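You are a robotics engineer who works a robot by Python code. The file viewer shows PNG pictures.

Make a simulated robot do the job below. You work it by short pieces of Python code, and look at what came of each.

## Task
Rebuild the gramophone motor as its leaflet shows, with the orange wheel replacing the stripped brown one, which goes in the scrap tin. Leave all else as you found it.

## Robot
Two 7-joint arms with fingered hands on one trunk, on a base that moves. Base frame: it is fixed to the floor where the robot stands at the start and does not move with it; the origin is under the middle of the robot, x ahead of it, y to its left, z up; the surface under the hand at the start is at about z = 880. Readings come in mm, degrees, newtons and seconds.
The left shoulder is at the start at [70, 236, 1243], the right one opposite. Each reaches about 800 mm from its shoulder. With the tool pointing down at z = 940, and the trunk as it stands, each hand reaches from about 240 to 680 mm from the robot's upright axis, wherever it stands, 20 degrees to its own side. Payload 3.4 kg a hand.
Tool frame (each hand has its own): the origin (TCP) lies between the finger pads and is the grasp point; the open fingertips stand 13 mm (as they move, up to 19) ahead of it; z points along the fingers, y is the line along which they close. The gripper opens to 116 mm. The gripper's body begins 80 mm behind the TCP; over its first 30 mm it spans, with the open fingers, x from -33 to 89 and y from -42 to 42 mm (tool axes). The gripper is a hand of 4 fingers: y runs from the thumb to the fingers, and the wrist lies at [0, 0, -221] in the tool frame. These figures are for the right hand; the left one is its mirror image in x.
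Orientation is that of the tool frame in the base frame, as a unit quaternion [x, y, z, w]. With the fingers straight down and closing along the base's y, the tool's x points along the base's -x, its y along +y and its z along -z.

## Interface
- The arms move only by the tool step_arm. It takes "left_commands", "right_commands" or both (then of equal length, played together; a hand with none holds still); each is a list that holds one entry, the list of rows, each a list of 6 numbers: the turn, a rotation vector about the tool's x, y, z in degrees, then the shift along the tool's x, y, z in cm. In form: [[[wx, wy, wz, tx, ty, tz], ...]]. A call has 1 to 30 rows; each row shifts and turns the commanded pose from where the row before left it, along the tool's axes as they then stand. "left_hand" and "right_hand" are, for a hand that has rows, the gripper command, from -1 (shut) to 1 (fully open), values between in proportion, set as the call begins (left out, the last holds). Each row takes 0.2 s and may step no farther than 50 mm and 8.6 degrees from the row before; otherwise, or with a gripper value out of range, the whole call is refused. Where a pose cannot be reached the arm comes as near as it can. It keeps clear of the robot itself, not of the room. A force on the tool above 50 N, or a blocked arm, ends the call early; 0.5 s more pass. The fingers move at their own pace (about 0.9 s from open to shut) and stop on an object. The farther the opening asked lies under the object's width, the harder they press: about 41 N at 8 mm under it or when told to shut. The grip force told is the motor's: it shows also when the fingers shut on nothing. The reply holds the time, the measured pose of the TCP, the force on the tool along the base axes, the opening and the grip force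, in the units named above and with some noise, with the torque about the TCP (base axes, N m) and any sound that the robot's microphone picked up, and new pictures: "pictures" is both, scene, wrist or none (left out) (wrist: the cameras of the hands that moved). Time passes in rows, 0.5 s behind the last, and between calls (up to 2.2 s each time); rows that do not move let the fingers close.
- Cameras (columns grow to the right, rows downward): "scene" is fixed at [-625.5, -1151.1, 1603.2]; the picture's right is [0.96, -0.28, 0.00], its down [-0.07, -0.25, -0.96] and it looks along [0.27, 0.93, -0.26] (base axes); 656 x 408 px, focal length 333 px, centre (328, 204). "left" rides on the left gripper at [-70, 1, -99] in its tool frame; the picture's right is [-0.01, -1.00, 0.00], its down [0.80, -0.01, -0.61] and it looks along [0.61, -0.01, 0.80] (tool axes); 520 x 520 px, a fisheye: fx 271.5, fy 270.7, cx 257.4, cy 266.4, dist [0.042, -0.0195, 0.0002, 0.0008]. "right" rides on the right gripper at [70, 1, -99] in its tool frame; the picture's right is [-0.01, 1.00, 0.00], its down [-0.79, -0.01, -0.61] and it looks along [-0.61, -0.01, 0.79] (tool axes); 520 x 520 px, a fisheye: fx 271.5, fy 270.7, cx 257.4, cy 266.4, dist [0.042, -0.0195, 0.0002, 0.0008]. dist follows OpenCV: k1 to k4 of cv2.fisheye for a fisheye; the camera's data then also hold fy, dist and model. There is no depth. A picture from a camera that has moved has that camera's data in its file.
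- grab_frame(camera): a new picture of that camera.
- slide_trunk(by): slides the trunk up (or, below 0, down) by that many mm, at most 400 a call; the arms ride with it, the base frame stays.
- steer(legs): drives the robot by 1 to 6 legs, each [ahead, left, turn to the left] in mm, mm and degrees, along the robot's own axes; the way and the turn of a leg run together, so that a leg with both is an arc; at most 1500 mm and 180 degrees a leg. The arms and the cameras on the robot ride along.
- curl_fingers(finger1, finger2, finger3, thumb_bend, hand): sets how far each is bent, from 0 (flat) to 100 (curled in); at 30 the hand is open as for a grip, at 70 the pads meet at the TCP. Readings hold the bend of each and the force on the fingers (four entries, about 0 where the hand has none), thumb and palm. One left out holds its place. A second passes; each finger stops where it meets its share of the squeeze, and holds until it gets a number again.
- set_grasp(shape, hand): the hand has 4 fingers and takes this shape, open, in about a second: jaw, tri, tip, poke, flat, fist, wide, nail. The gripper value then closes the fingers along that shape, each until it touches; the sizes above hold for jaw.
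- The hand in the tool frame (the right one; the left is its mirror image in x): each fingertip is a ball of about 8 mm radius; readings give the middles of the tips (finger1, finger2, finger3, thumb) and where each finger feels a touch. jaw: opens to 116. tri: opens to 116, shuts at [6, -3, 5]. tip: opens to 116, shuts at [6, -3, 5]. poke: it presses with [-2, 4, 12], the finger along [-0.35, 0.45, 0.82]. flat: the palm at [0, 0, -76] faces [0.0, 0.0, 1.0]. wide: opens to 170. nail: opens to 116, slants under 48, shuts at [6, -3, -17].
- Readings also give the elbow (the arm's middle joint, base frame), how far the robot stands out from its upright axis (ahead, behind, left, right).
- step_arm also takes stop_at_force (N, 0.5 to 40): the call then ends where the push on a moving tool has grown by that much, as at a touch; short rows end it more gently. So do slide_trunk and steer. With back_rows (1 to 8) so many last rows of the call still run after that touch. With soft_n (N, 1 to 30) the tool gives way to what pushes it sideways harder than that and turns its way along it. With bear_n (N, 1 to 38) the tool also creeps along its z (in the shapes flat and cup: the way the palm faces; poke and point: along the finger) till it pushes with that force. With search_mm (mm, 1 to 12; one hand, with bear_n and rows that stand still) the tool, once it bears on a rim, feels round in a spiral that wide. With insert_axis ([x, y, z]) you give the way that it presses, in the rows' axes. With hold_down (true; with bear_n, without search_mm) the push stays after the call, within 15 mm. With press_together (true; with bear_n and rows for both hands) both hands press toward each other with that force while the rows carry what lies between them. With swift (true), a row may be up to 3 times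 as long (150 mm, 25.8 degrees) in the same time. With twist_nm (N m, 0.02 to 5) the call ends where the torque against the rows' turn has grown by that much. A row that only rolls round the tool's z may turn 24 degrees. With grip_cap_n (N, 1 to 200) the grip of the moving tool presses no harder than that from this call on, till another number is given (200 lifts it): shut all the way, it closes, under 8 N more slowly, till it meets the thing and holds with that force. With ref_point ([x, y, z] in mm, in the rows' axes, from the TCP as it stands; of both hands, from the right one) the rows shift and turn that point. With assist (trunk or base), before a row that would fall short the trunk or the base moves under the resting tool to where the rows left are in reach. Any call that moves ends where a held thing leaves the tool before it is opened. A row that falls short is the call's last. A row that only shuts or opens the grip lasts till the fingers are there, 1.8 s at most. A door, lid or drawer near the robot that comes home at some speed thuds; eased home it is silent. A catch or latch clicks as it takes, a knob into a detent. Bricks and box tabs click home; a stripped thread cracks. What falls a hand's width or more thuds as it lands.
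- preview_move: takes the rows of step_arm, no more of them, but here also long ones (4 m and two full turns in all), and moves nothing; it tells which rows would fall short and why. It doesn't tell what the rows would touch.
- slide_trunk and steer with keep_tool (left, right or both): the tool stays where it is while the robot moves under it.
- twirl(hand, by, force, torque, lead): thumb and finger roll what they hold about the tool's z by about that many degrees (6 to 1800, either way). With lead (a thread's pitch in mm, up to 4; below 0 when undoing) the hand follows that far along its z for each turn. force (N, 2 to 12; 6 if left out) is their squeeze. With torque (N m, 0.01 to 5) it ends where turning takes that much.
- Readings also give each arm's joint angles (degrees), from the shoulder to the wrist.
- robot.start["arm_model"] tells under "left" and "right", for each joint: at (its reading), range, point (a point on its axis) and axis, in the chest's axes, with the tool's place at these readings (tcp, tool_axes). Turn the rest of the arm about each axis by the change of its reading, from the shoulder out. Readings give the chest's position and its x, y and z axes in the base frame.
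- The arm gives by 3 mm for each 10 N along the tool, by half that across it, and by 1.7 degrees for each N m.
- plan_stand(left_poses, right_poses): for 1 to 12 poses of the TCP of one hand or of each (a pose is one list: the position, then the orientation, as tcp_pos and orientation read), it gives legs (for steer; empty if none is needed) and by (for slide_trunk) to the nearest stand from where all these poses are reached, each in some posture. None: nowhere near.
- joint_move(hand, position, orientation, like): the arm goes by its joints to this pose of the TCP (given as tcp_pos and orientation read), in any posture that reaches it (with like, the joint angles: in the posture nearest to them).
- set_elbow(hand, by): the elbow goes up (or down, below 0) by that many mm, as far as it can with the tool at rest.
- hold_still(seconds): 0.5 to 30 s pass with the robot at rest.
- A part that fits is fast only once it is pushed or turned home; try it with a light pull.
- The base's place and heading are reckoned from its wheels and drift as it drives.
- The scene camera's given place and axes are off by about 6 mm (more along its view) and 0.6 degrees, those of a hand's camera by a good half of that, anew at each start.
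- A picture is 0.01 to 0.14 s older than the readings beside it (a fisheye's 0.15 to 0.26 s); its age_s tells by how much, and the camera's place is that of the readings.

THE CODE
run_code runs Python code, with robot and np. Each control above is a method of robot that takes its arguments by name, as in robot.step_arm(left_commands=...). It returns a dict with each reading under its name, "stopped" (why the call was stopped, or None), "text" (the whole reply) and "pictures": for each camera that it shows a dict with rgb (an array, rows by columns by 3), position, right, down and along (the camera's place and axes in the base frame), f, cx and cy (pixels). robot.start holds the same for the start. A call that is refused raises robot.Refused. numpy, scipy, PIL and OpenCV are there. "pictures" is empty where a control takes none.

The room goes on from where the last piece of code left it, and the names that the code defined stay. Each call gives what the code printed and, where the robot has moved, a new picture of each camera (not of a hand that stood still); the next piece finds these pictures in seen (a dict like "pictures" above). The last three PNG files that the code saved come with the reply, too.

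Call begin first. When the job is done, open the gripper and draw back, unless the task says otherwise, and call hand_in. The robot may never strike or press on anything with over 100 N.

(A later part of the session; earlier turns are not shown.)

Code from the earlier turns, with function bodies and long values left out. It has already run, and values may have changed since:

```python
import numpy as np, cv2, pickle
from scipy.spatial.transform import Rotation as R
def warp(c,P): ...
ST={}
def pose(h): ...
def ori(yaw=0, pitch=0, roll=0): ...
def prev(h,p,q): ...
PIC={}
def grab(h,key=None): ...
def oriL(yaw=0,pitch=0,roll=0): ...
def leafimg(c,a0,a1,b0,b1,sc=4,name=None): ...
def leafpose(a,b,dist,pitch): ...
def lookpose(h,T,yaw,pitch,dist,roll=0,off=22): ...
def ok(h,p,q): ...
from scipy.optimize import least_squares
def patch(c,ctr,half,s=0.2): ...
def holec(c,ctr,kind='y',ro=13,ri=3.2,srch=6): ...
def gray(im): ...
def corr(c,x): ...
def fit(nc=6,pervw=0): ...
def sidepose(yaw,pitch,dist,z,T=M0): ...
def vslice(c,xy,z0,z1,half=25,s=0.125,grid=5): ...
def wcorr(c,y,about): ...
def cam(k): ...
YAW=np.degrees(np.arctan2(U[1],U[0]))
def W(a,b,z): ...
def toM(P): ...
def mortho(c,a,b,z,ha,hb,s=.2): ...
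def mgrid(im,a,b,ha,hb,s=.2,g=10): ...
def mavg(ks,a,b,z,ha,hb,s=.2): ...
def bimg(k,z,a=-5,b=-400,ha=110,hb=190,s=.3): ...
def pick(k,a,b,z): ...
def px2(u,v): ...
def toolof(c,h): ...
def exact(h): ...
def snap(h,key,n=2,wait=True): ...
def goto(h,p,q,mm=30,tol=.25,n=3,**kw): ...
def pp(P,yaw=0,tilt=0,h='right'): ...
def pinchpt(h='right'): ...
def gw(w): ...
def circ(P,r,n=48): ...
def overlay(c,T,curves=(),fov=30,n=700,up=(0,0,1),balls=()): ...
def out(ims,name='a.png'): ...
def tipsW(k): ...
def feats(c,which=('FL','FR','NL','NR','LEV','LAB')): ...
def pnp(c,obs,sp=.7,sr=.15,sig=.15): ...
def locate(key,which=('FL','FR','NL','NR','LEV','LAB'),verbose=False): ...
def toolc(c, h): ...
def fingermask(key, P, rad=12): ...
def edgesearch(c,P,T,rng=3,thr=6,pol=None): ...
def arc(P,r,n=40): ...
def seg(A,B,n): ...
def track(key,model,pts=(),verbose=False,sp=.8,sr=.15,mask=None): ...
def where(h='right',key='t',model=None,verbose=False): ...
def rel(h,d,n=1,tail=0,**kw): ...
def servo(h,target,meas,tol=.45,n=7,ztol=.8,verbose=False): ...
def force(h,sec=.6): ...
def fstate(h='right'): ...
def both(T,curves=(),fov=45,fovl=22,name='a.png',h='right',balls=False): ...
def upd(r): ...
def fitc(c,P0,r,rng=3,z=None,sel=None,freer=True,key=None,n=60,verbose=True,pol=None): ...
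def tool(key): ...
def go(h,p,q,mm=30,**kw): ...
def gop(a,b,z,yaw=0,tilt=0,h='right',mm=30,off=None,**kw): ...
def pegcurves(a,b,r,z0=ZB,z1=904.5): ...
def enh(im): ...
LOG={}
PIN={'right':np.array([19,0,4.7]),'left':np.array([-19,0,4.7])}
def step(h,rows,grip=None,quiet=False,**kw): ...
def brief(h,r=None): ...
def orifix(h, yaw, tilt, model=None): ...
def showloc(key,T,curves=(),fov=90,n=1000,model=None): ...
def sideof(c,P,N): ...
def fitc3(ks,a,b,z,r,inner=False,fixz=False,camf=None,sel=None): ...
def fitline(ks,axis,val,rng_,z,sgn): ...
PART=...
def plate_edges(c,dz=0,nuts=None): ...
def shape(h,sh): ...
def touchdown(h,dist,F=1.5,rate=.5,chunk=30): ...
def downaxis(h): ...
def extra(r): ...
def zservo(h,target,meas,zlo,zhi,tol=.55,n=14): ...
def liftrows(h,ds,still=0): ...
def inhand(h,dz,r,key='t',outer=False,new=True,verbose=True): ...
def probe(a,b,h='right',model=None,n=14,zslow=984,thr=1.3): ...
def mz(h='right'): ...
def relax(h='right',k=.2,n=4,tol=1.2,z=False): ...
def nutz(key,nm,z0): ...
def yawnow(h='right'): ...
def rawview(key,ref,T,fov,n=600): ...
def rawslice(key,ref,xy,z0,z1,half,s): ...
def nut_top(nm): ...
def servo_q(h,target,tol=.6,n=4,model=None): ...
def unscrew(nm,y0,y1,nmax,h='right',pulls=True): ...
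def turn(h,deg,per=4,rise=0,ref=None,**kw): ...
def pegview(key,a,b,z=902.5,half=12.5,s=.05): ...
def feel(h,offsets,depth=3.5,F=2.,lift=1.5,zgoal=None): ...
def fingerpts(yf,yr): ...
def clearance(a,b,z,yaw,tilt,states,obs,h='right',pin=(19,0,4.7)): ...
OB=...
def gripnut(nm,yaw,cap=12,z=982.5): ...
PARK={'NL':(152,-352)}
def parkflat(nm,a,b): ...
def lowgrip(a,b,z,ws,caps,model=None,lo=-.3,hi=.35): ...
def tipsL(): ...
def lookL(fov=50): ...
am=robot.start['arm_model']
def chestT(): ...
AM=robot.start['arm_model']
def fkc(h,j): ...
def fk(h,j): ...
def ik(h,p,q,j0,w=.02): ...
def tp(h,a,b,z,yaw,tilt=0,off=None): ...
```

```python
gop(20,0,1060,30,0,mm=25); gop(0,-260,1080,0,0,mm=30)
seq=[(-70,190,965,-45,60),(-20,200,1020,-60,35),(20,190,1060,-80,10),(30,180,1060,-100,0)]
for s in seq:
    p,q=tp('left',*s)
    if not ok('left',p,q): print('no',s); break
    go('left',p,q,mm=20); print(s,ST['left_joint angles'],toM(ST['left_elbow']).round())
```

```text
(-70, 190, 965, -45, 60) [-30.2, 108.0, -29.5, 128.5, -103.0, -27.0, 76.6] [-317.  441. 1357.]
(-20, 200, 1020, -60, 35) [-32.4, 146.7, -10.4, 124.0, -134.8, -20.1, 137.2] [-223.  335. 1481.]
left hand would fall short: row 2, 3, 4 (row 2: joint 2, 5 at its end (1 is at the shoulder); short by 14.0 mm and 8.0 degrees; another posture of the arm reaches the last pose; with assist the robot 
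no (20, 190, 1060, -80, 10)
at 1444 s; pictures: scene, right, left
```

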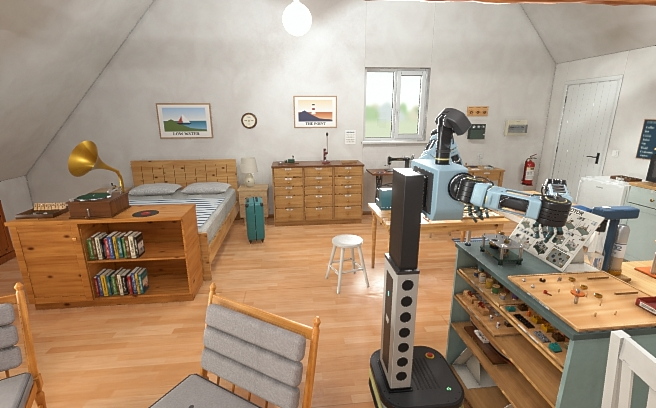

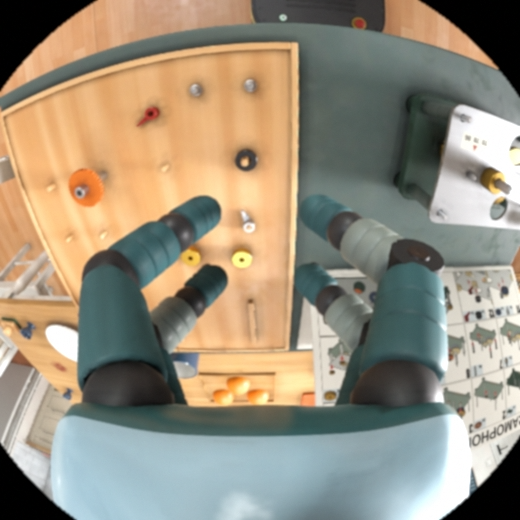

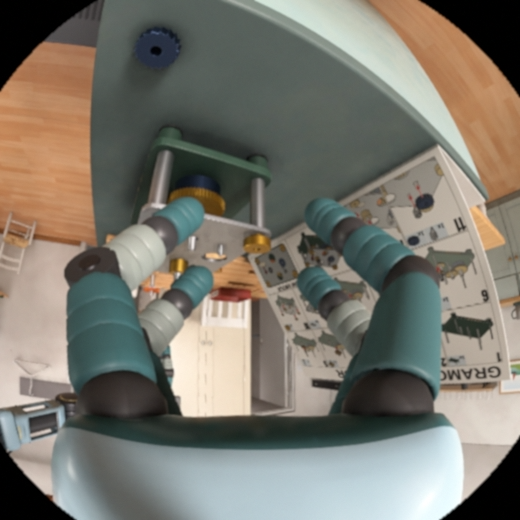

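```python
p,q=tp('left',0,390,1075,-50,45)
print(ok('left',p,q))
if ok('left',p,q):
    go('left',p,q,mm=25); print(ST['left_joint angles'])
    p,q=tp('left',0,380,1100,0,0); j,e=ik('left',p,q,np.array([79,33,-93,88,81,-81,-36.])); print(j,e)
    try:
        r=upd(robot.joint_move(hand='left',position=[float(x) for x in p],orientation=[float(x) for x in q.as_quat()],like=[float(x) for x in j])); print(r['stopped'],ST['left_joint angles'],pinchpt('left'))
    except robot.Refused as ex: print(ex)
```

```text
True
[-24.7, 137.7, -34.9, 97.8, -143.2, -52.7, 141.9]
[ 88.  76. -85.  94.  90. -94. -74.] 0.0
None [78.6, 76.2, -73.8, 94.7, 87.6, -95.4, -73.4] [   0.16  380.25 1100.54]
at 1451 s; pictures: scene, left
```

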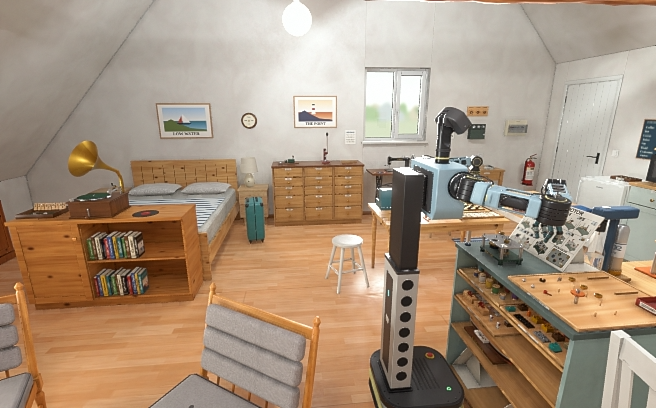

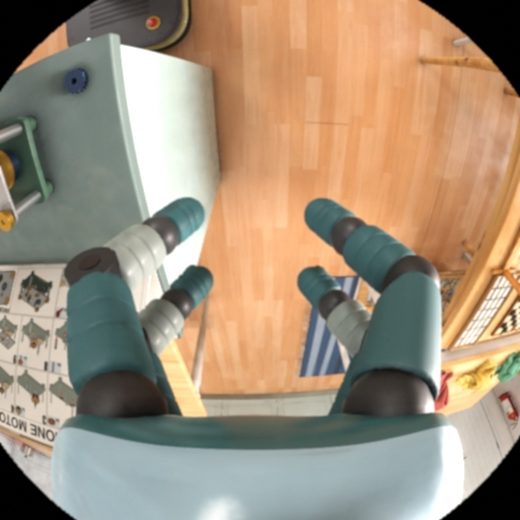

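```python
step('left',[[0]*6],grip=gw(34),quiet=True,grip_cap_n=6)
gop(*PART['FL'],1050,0,0,h='left',mm=30); gop(*PART['FL'],1003,0,0,h='left',mm=15)
for y in (70,145): print(y,ok('left',*tp('left',*PART['FL'],983,y)))
print(orifix('left',0,0)); P,q=where('left',verbose=True); print(P,pinchpt('left'),yawnow('left'))
e=servo_q('left',(*PART['FL'],997),n=2); P,q=where('left',verbose=True); print(P)
c=PIC['t']['loc']; p,q=toolc(c,'left')
im=overlay(c,W(*PART['FL'],990),[circ(W(*PART['FL'],985.5),12.85),plate_edges(c)[0]],60,900,balls=[(p+q.apply(t),7.8) for t in np.array(ST['left_fingertips'],float)])
out([im])
```

```text
70 True
145 True
[0.03 0.08 0.11]
track t [ 0.06  0.13  0.   -1.22  0.33 -0.81] n 81 inl 81 med 0.11
[  47.03   81.75 1004.22] [  48.54   81.61 1005.15] 0.09329397464607325
track t [ 0.    0.13  0.12 -1.16  0.56  0.64] n 76 inl 76 med 0.11
[ 47.98  83.21 997.56]
at 1460 s; pictures: scene, left, a.png
```

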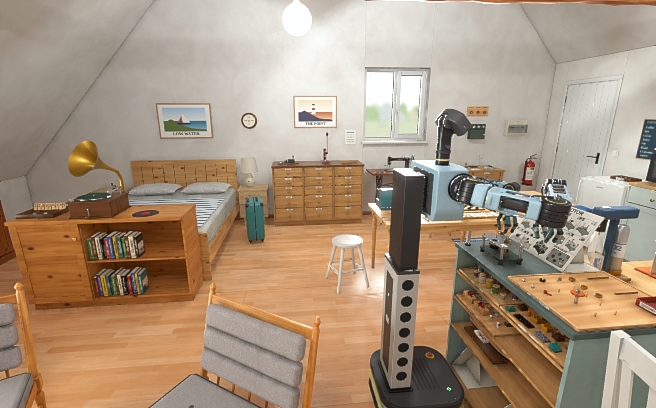

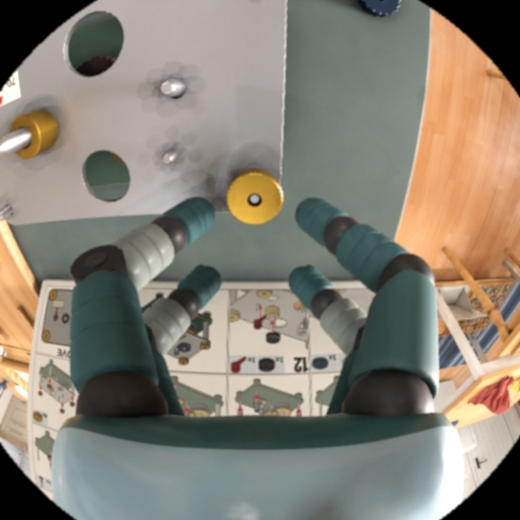

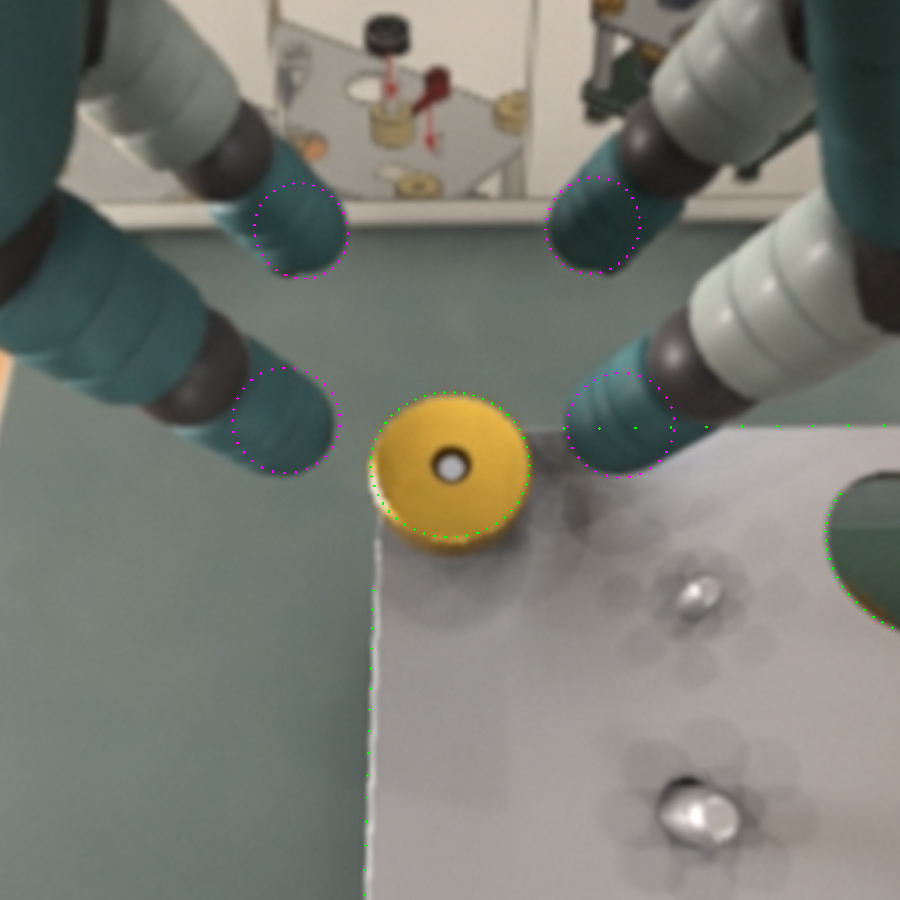

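```python
servo_q('left',(*PART['FL'],987),n=1)
res=unscrew('FL',0,140,3,h='left',pulls=3.8); print(res)
if res=='on':
    res=unscrew('FL',0,140,10,h='left',pulls=3.7); print(res)
```

```text
FL turns 0.53 F [-1.2  1.   0.5] Mz -0.064 pull 0.0 ff 6.1 e [ 0.48 -0.07  0.12]
FL turns 0.92 F [-1.3  0.4  0.3] Mz -0.026 pull 0.0 ff 6.4 e [-0.08 -0.02 -0.36]
FL turns 1.31 F [-2.4  4.5  1.3] Mz -0.019 pull 0.0 ff 7.0 e [-0.3   0.45  0.  ]
on
FL turns 1.70 F [-2.6  3.4  1.1] Mz -0.062 pull 0.0 ff 7.2 e [-0.47  0.51  0.01]
FL turns 2.09 F [-2.7  1.   1.1] Mz 0.008 pull 0.0 ff 6.2 e [-0.16 -0.23 -0.15]
FL turns 2.48 F [-1.9  1.2  0.8] Mz -0.037 pull 0.0 ff 6.2 e [-0.13  0.57  0.32]
FL turns 2.87 F [-4.1  1.   0.7] Mz -0.011 pull 0.0 ff 3.8 e [-0.55 -0.32  0.53]
FL turns 3.25 F [-4.9  1.6  1.8] Mz -0.027 pull 0.0 ff 5.2 e [ 0.45 -0.35  0.06]
FL turns 3.64 F [-2.2  1.4  1. ] Mz -0.054 pull 0.0 ff 6.3 e [-0.18 -0.22  0.42]
FL turns 4.03 F [-3.2  1.6  0.3] Mz -0.021 pull -2.7 ff 6.1 e [0.06 0.04 0.61]
   more [-0.12  0.59 -0.5 ] [-0.18 -0.14 -0.2 ] [[-18.5, 12.5, 3.5], None, None, [-18.9, -12.3, 3.6]]
FL turns 4.42
free?
at 1597 s; pictures: scene, left
```

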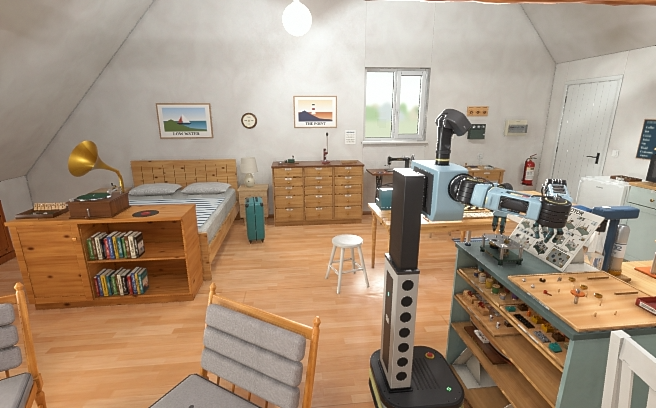

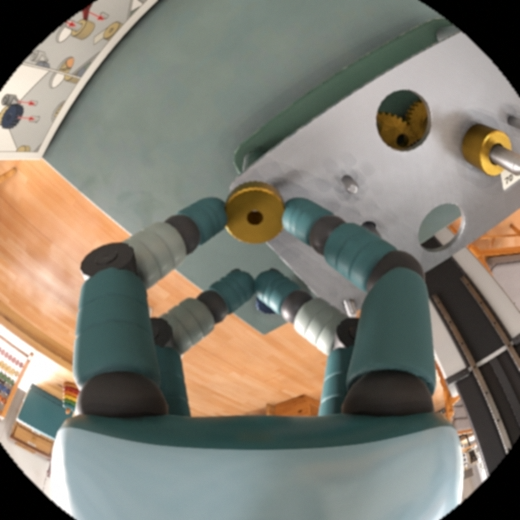

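```python
h='left'
r=rel(h,(0,0,14),7,stop_at_force=3)
if not r['stopped']:
    rel(h,(0,0,30),3); turn(h,0-yawnow(h),8,world=True); fstate(h)
    a,b=50,176
    gop(a,b,1030,h=h); gop(a,b,920,h=h,mm=20,stop_at_force=5); gop(a,b,897,h=h,mm=8,stop_at_force=3)
    hit=touchdown(h,14,F=1.5,rate=.6); LOG['FL_put']=pinchpt(h); print(hit,LOG['FL_put'],ST['left_contact_force'])
    step(h,[[0]*6]*2,grip=gw(36),quiet=True); rel(h,(0,0,25),3)
    c=snap(h,'FL_parked'); Ph,rh=fitc(c,W(a,b,880+12.4),3.1,rng=6); PARK['FL']=tuple(toM(Ph)[:2])
    out([overlay(c,W(a,b,892),[circ(Ph,rh),circ(Ph,12.85)],35,600)]); gop(a,b,1060,h=h); OB.pop('FL',None); OB['sFL']=(47.9,83,3,984.3)
```

```text
w 19.9 g 7.1 ff [6.2, 0.0, 0.1, 0.0, 6.2, 0.1] tips [[-18.7, 18.3, 3.6], [19.4, 7.9, 0.5], [18.9, -7.5, 1.5], [-18.7, -18.0, 3.9]] {'left_touch': [[-18.6, 13.3, 3.2], None, None, [-17.8, -12.5, 3.3]]}
  STOP: stopped in row 15 (left hand): the force on the tool changed by as much as was asked; the commanded pose now l
True [ 50.52 175.7  889.69] [0.0, 0.1, 0.1]
fitc [ 51.38 176.34 892.4 ] r 3.14 n 60 med 0.02
at 1620 s; pictures: scene, left, a.png
```

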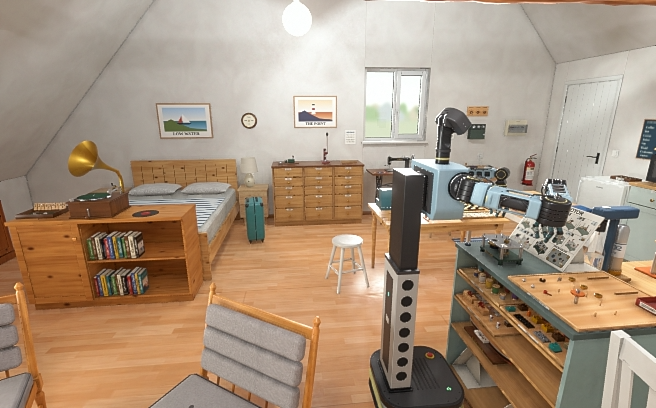

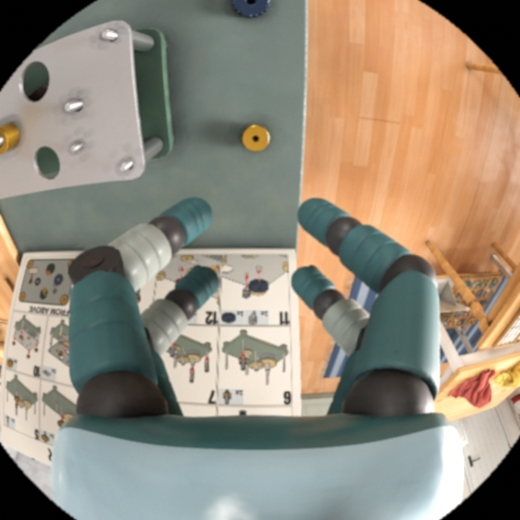

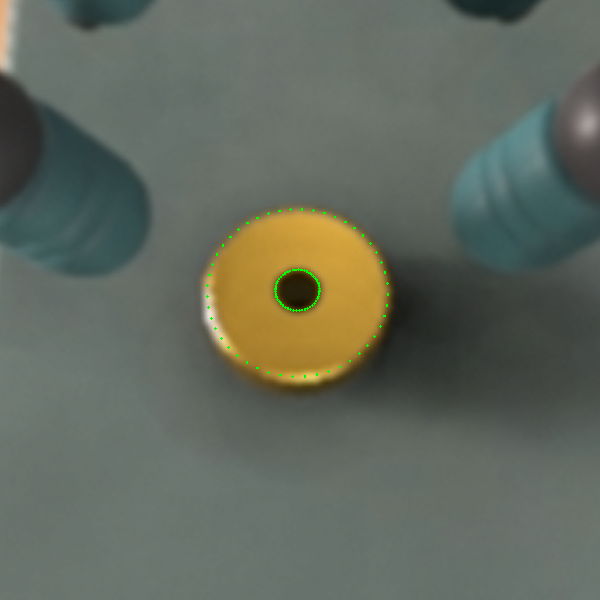

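```python
p,q=tp('right',0,-190,1000,90,40)
gop(0,-260,1060,60,10,mm=20)
if ok('right',p,q): go('right',p,q,mm=15)
print(ST['right_joint angles'])
gop(0,120,1080,-45,0,h='left',off=(0,0,0)); gop(0,0,1070,-90,0,h='left',off=(0,0,0)); print(ST['left_joint angles'])
shape('left','wide')
def gww(w): return w/85-1
WT={}
for w in(170,150,135,125,118,110):
    step('left',[[0]*6]*2,grip=gww(w),quiet=True,grip_cap_n=20); WT[w]=np.array(ST['left_fingertips']); print(w,ST['left_grip_width'],WT[w].tolist())
    if w==118: cl=snap('left','wide118'); cr=snap('right','t2',wait=False)
out([overlay(cr,W(0,0,1050),(),80,800),overlay(cl,W(0,0,1000),(),120,800)])
step('left',[[0]*6]*2,grip=gww(140),quiet=True)
```

```text
[56.7, 63.4, -73.5, 110.7, -76.1, 54.7, 34.8]
[77.9, 27.3, -79.6, 103.3, 80.8, -97.1, -106.6]
170 166.8 [[-19.2, 94.2, -13.0], [19.1, 94.7, -13.3], [18.9, -91.4, -10.8], [-19.3, -92.2, -12.7]]
150 146.8 [[-19.0, 83.1, -5.2], [18.8, 82.8, -5.3], [19.2, -82.4, -5.8], [-18.9, -81.7, -4.9]]
135 136.8 [[-18.7, 74.8, -1.2], [18.7, 75.1, -1.6], [19.1, -75.0, -0.3], [-19.3, -75.2, -1.5]]
125 119.2 [[-18.5, 70.2, 2.9], [18.8, 70.2, 1.9], [19.1, -69.7, 3.3], [-19.1, -71.3, 2.9]]
118 117.3 [[-19.5, 67.7, 4.5], [18.9, 67.1, 4.2], [18.9, -66.7, 4.5], [-18.8, -67.0, 3.8]]
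110 111.6 [[-19.0, 63.7, 4.9], [18.6, 62.2, 4.8], [18.8, -62.8, 5.1], [-18.3, -62.4, 4.7]]
at 1637 s; pictures: scene, right, left, a.png
```

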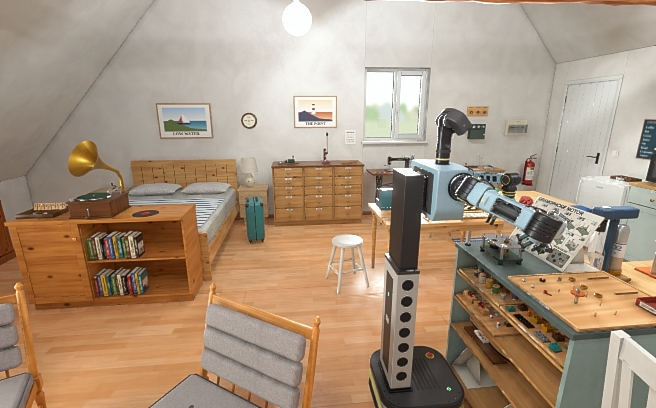

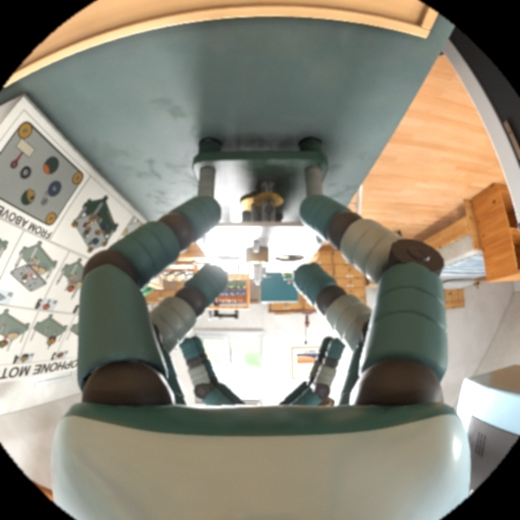

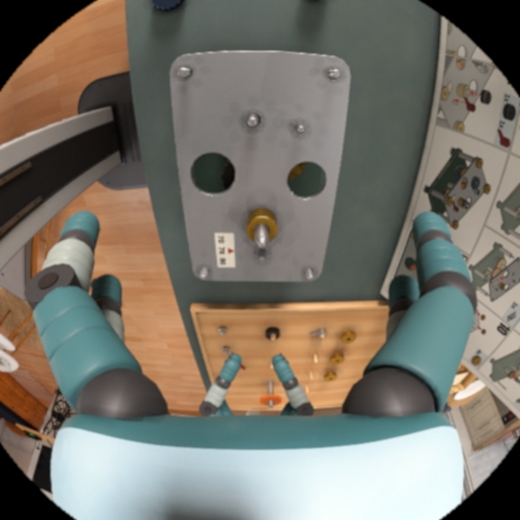

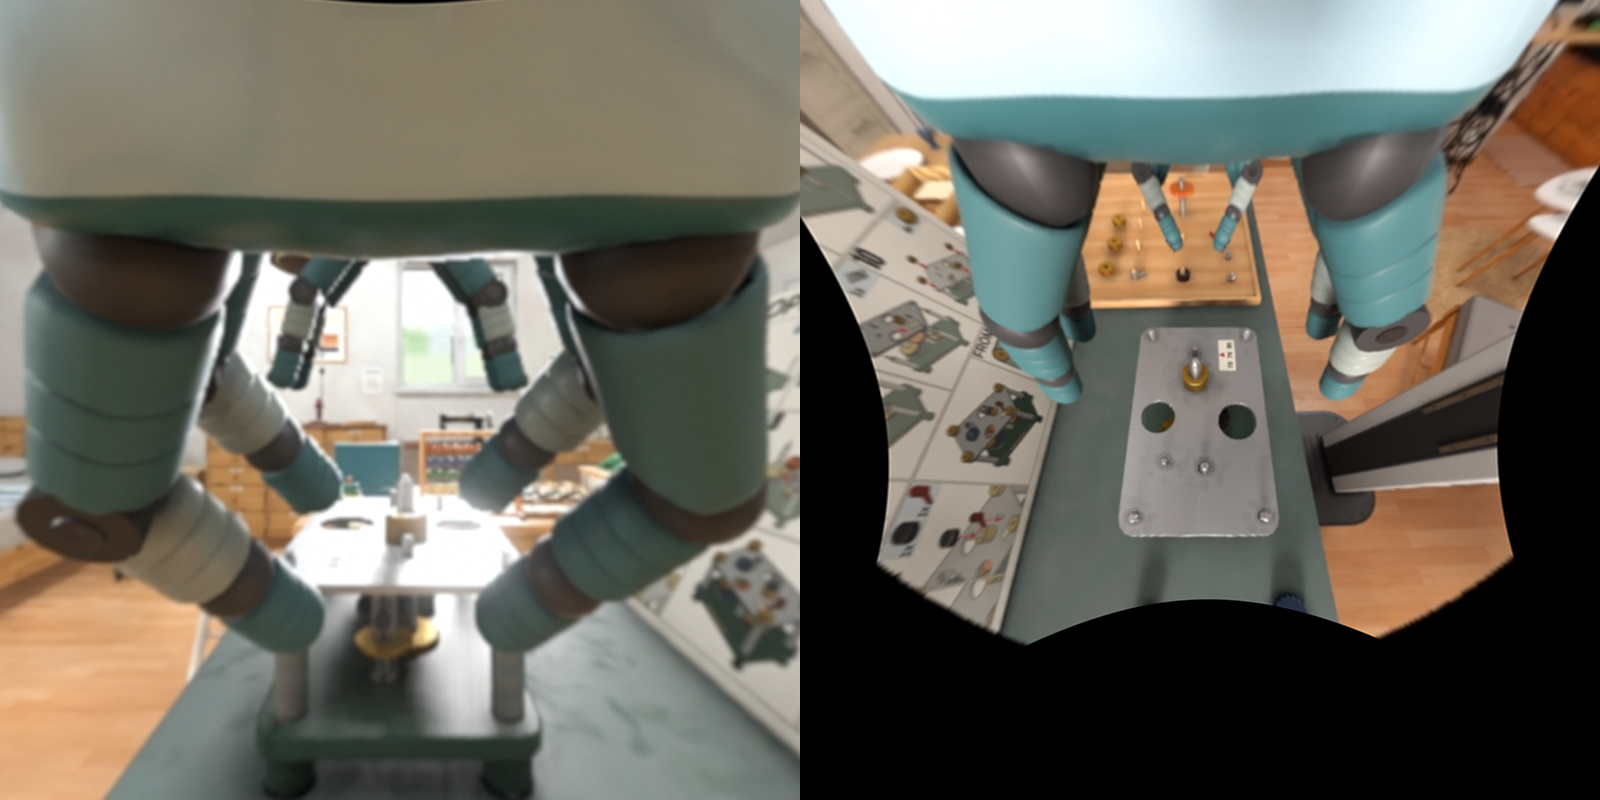

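```python
shape('right','wide')
PIN['left']=np.array([0,0,4.])
gop(0,-2,1000,-90,0,h='left',mm=15); print(orifix('left',-90,0)); P,q=where('left',verbose=True); print(P)
e=servo_q('left',(0,-2,985),n=1); print(orifix('left',-90,0))
e=servo_q('left',(0,-2,966.5),n=4,tol=.5); print(e,ST['left_contact_force'])
P,q=where('left',verbose=True); print(P,pinchpt('left'),np.degrees((oriL(YAW-90,0).inv()*q).as_rotvec()))
cr=snap('right','t2',wait=False)
out([overlay(cr,W(0,0,975),(),45,800),showloc('t',W(0,0,973),fov=115,n=800)])
```

```text
[ 0.15  0.14 -0.02]
track t [ 0.15  0.06  0.07 -1.58 -0.06  0.65] n 166 inl 159 med 0.10
[   0.77   -1.88 1001.47]
[ 0.13  0.1  -0.02]
[-0.07 -0.18 -0.36] [-0.2, 0.4, -0.1]
track t [ 0.11 -0.06  0.19 -0.43  0.93  0.8 ] n 148 inl 139 med 0.21
[  0.12  -2.55 967.38] [  0.43  -3.6  966.73] [-0.07 -0.09 -0.03]
at 1648 s; pictures: scene, right, left, a.png
```

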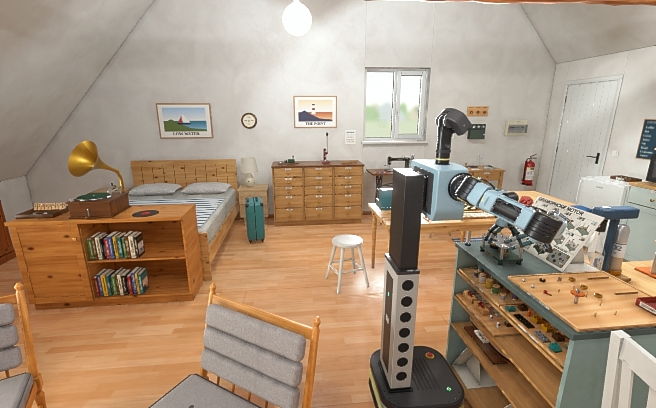

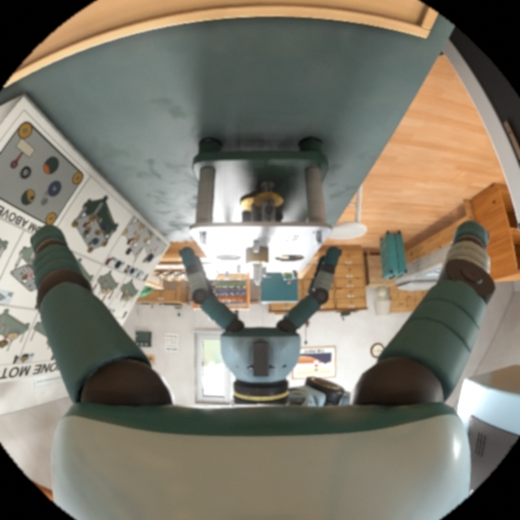

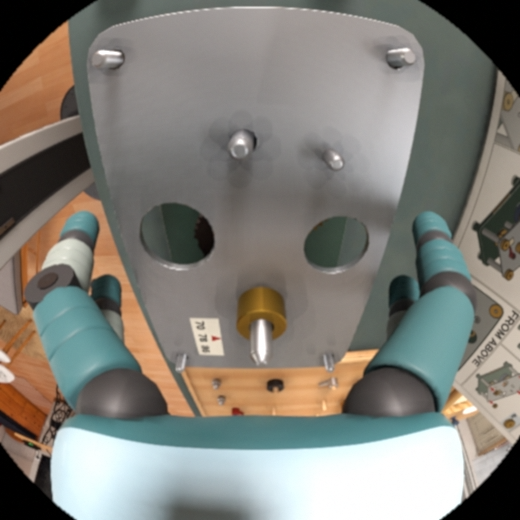

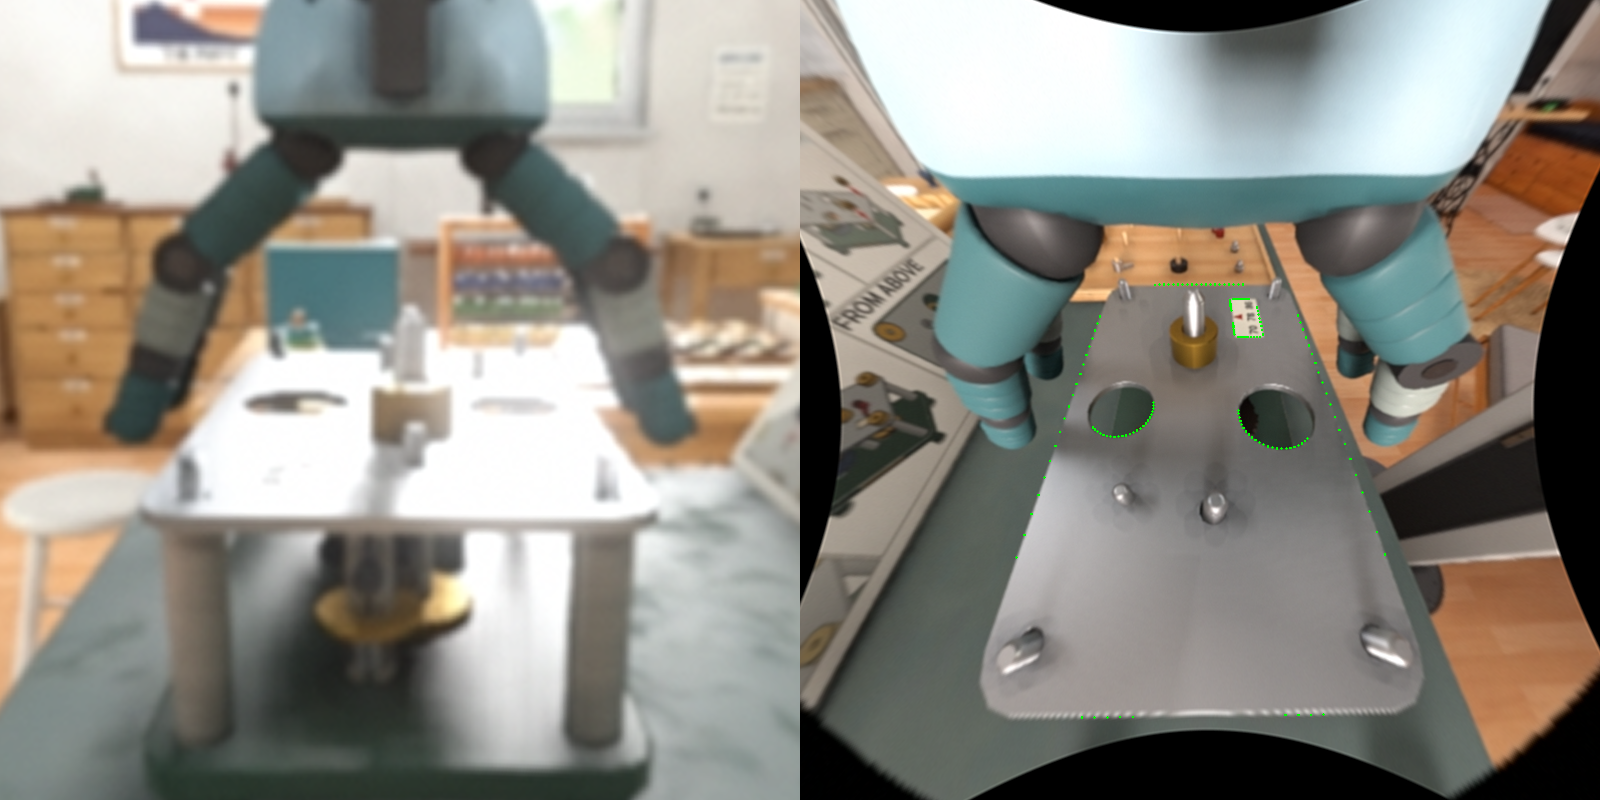

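```python
snap('left','plate_pre',2); track('plate_pre',plate_edges)
step('left',[[0]*6]*2,grip=gww(126),quiet=True,grip_cap_n=10); print(ST['left_contact_force']); fstate('left')
step('left',[[0]*6]*3,grip=gww(110),quiet=True,grip_cap_n=20); print(ST['left_contact_force']); fstate('left')
F=relax('left',k=.12); print(F)
snap('left','plate_grip',2); c=track('plate_grip',plate_edges,verbose=True); p,q=toolc(c,'left'); LOG['plate_grip']=(toM(p+q.apply(PIN['left'])),pinchpt('left'),pose('left')); print(LOG['plate_grip'][:2])
ff=ST['left_finger forces']
if min(ff[:2])>3 and min(ff[2],ff[4])>3:
    for i in range(3):
        rel('left',(0,0,1.5),1); print(force('left',.5),ST['left_moment'])
        if ST['left_contact_force'][2]<-15: break
cr=snap('right','t2',wait=False); cl=snap('left','tl')
out([overlay(cr,W(0,0,975),(),45,800),overlay(cl,W(0,0,973),(),115,800)])
```

```text
[0.4, -0.7, 0.1]
  w 126.2 g 0.0 ff [0.0, 0.0, 0.0, 0.1, 0.1, 0.0] tips [[-19.1, 71.5, 2.3], [19.6, 70.7, 1.5], [19.4, -70.9, 2.2], [-19.2, -71.6, 1.1]] {}
[0.0, -0.5, 3.5]
  w 113.4 g 17.3 ff [16.1, 16.2, 15.9, 0.0, 16.5, 0.0] tips [[-18.6, 66.0, 4.1], [19.6, 66.1, 4.0], [19.1, -66.2, 3.8], [-19.3, -66.2, 4.1]] {'left_touch': [[-19.1, 59.9, 0.8], [18.6, 59.9, 0.9], [19.1, -59.9, 1.5], [-19.4, -60.7, 1.3]]}
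[-0.12  0.08  4.3 ]
track plate_grip [ 0.06  0.01  0.16 -0.29  1.22 -0.09] n 147 inl 138 med 0.19
(array([  0.13,  -2.59, 969.  ]), array([  0.5 ,  -3.84, 969.17]))
[-0.59 -0.63  2.4 ] [-0.02, 0.0, -0.03]
[1.2  1.15 0.5 ] [0.0, 0.04, 0.03]
[ 0.47 -0.32  1.4 ] [0.01, 0.01, 0.04]
at 1656 s; pictures: scene, left, a.png
```

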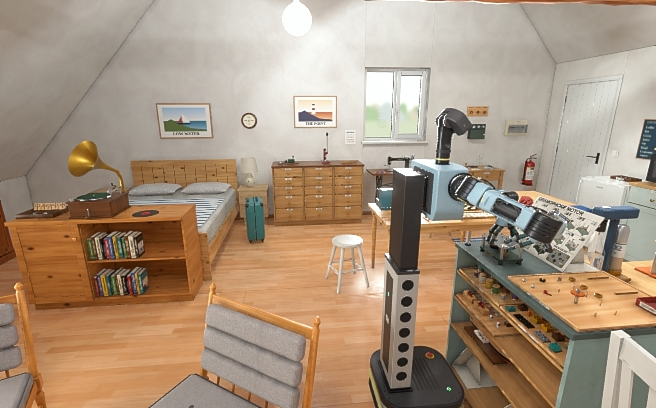

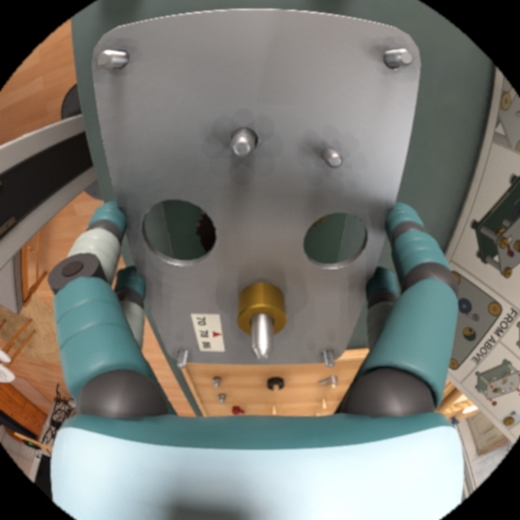

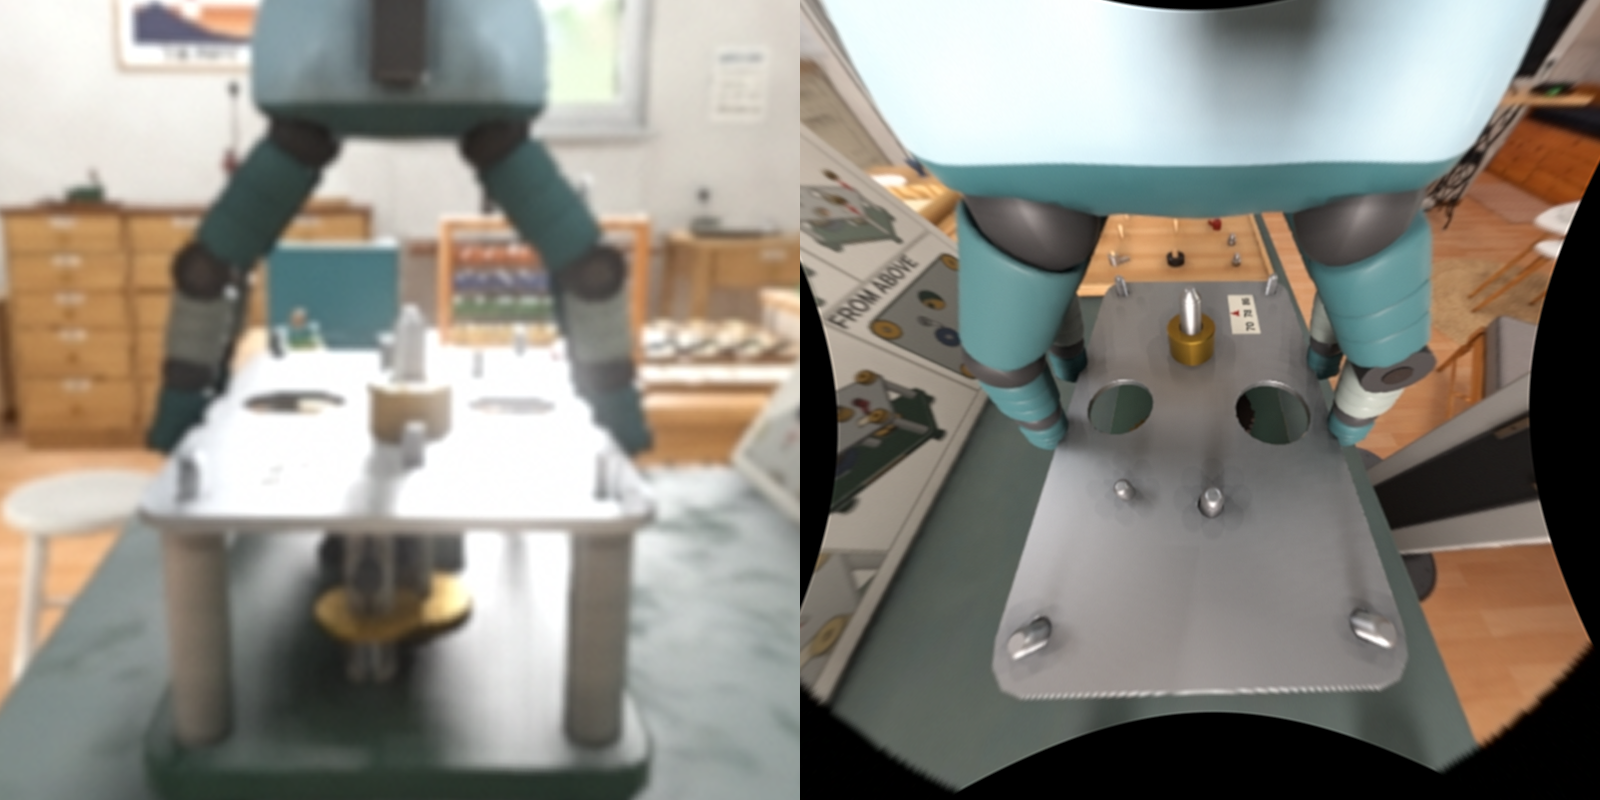

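```python
print(force('left',.5)); fstate('left'); P,q=where('left',verbose=True); print(P,pinchpt('left'))
```

```text
[ 1.16  0.33 -0.1 ]
  w 113.4 g 17.5 ff [16.7, 16.1, 16.8, 0.0, 16.6, 0.0] tips [[-19.4, 64.5, 5.2], [18.6, 64.6, 5.5], [19.1, -66.2, 3.8], [-19.3, -66.2, 4.1]] {'left_touch': [[-19.2, 60.2, 2.9], [18.8, 59.8, 1.5], [19.2, -60.3, 1.5], [-19.8, -59.9, 1.7]]}
track t [ 0.1   0.06  0.22 -0.8   1.8   0.11] n 144 inl 133 med 0.21
[ -0.16  -2.57 970.51] [  0.83  -4.34 970.52]
at 1657 s; pictures: scene
```

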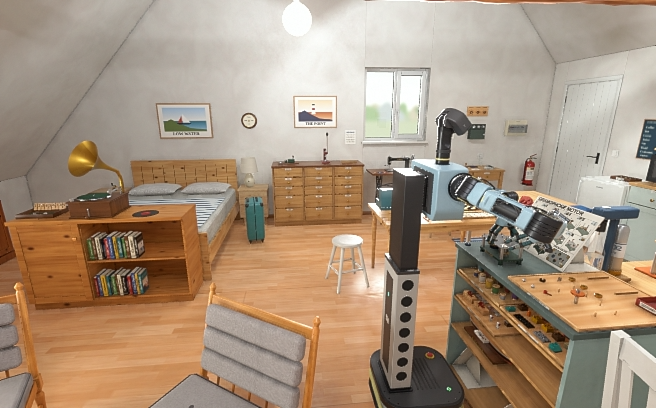

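```python
step('left',[[0]*6]*2,grip=gww(134),quiet=True)
e=servo_q('left',(0,-2,958),n=3,tol=.5); print(e,ST['left_contact_force'])
step('left',[[0]*6]*2,grip=gww(126),quiet=True,grip_cap_n=10); print(ST['left_contact_force']); fstate('left')
step('left',[[0]*6]*3,grip=gww(108),quiet=True,grip_cap_n=20); print(ST['left_contact_force']); fstate('left')
F=relax('left',k=.12,z=False); print(F)
snap('left','plate_grip',2); c=track('plate_grip',plate_edges,verbose=True); p,q=toolc(c,'left'); print(toM(p+q.apply(PIN['left'])),pinchpt('left'))
ff=ST['left_finger forces']
if min(ff[:2])>3 and min(ff[2],ff[4])>3:
    for i in range(5):
        rel('left',(0,0,1.5),1); print(force('left',.5),ST['left_moment'],pinchpt('left'),[t[2] for t in ST['left_touch'] if t])
        if ST['left_contact_force'][2]<-15: break
cr=snap('right','t2',wait=False); cl=snap('left','tl')
out([overlay(cr,W(0,0,975),(),45,800),overlay(cl,W(0,0,973),(),115,800)])
```

```text
[ 0.34  0.07 -0.33] [0.9, 0.0, -0.4]
[-0.5, 0.3, -0.2]
  w 127.8 g 0.1 ff [0.3, 0.3, 0.3, 0.0, 0.4, 0.0] tips [[-18.8, 71.4, 2.3], [19.4, 70.9, 2.5], [18.8, -70.6, 2.4], [-19.4, -71.5, 2.1]] {'left_touch': [[-19.7, 60.3, -8.9], [18.5, 59.8, -8.6], [19.3, -59.8, -9.3], [-18.4, -60.2, -8.9]]}
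[0.7, 0.3, 3.9]
  w 111.5 g 17.6 ff [18.5, 18.1, 17.8, 0.0, 19.1, 0.1] tips [[-18.8, 67.6, 2.7], [19.6, 68.3, 3.1], [18.9, -68.0, 2.9], [-19.2, -67.5, 2.9]] {'left_touch': [[-18.8, 58.9, -8.5], [18.8, 60.0, -7.3], [19.8, -60.1, -7.6], [-19.6, -60.4, -7.3]]}
[0.37 0.69 3.6 ]
track plate_grip [ 0.11  0.05  0.3  -1.09 -0.34  0.14] n 143 inl 127 med 0.25
[  0.11  -1.8  960.6 ] [  0.87  -1.43 960.59]
[-0.14  0.69  1.3 ] [-0.04, 0.0, 0.03] [  1.    -1.7  960.78] [-6.5, -7.3, -6.6, -7.3]
[-0.65  0.18  0.2 ] [0.03, 0.0, 0.02] [  0.41  -3.26 963.19] [-5.9, -5.3, -5.6, -6.7]
[-0.64  1.2  -0.8 ] [-0.02, 0.01, 0.03] [  1.43  -2.99 964.28] [-5.2, -5.5, -4.8, -5.7]
[ 0.   0.  -1.1] [0.01, 0.07, 0.0] [  1.94  -2.74 966.45] [-1.8, -2.5, -2.7, -2.6]
[-0.32 -0.47 -1.4 ] [0.0, 0.03, -0.05] [  2.01  -3.38 967.96] [-0.9, -1.0, -0.3, -1.2]
at 1670 s; pictures: scene, left, a.png
```

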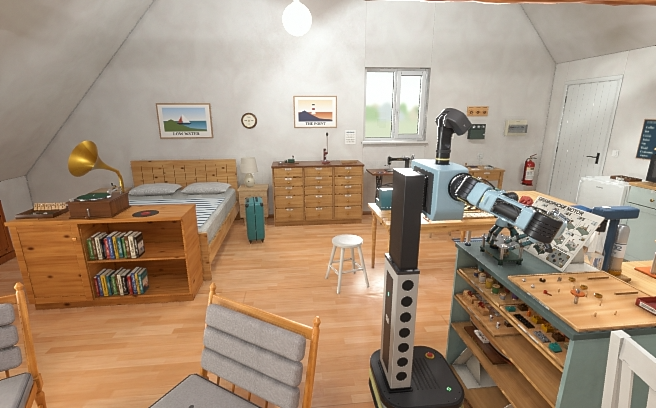

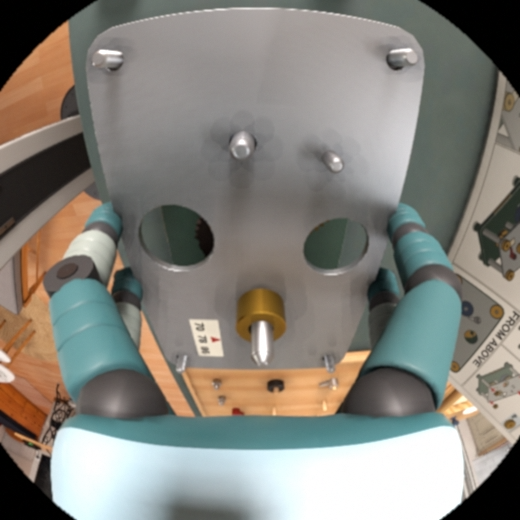

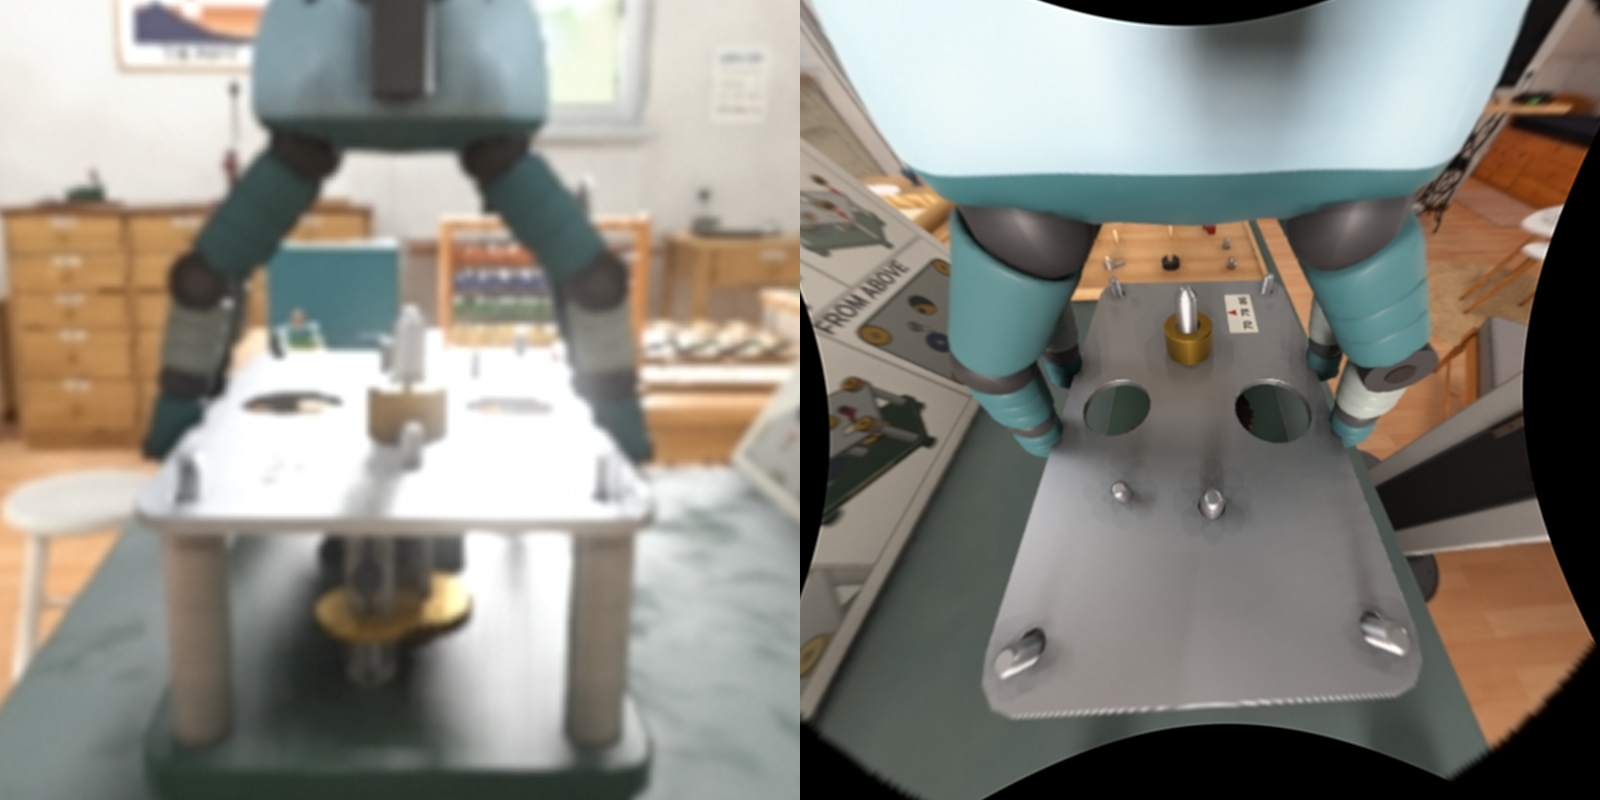

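```python
for i in range(4):
    F=force('left',2); print(ST.get('time',ST.get('t')),F,pinchpt('left'),[t[2] for t in ST['left_touch'] if t],ST['left_finger forces'],ST['left_fingertips'][0])
print([k for k in ST]); print(ST.get('left_finger bends'))
```

```text
None [ 0.23 -0.67 -1.3 ] [  2.07  -3.47 967.96] [-1.3, -1.1, -1.4, -0.6] [12.9, 12.4, 11.8, 0.0, 13.6, 0.0] [-19.0, 67.3, 3.3]
None [1.1  1.13 0.6 ] [  1.53  -3.78 968.22] [-1.5, -1.2, -2.0, -1.3] [16.2, 14.9, 14.6, 0.0, 17.1, 0.0] [-18.7, 67.7, 4.0]
None [-0.23  0.67  1.3 ] [  1.24  -3.91 968.25] [-1.3, -1.5, -0.4, -1.5] [13.1, 11.6, 10.7, 0.1, 13.8, 0.1] [-18.8, 65.4, 4.1]
None [ 0.23 -0.16  2.5 ] [  1.33  -3.86 968.63] [0.0, -0.1, 0.4, 0.4] [14.8, 13.8, 13.2, 0.0, 15.7, 0.1] [-19.1, 66.2, 4.2]
['stopped', 'clock', 'left_tcp_pos', 'left_orientation', 'left_contact_force', 'left_moment', 'left_grip_width', 'left_grip_force', 'left_shape', 'left_bend', 'left_finger forces', 'left_fingertips', 'left_joint angles', 'left_elbow', 'right_tcp_pos', 'right_orientation', 'right_contact_force', 'right_moment', 'right_grip_width', 'right_grip_force', 'right_shape', 'right_bend', 'right_finger forces', 'right_fingertips', 'right_joint angles', 'right_elbow', 'trunk travel left (down, up)', 'robot x, y, heading', 'stands out', 'chest position', 'chest axes', 'arm_model', "left joints allow a turn about the tool's z of", "right joints allow a turn about the tool's z of", 'heard', 'stopped in row 24 (right hand)', 'stopped in row 1 (right hand)', 'stops so far', 'stopped (right hand)', 'stopped in row 26 (right hand)', 'stopped in row 6 (right hand)', 'stopped in row 8 (right hand)', 'stopped in row 7 (right hand)', 'stopped in row 5 (right hand)', 'stopped in row 17 (right hand)', 'stopped in row 14 (right hand)', 'stopped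 in row 18 (right hand)', 'stopped in row 16 (right hand)', 'left hand out of reach, approached as far as the arm can', 'stopped in row 30 (left hand)', 'stopped in row 20 (left hand)', 'right hand out of reach, approached as far as the arm can', 'stopped in row 15 (left hand)', 'left_mean force', 'left_touch', 'right_mean force']
None
at 1678 s; pictures: scene
```

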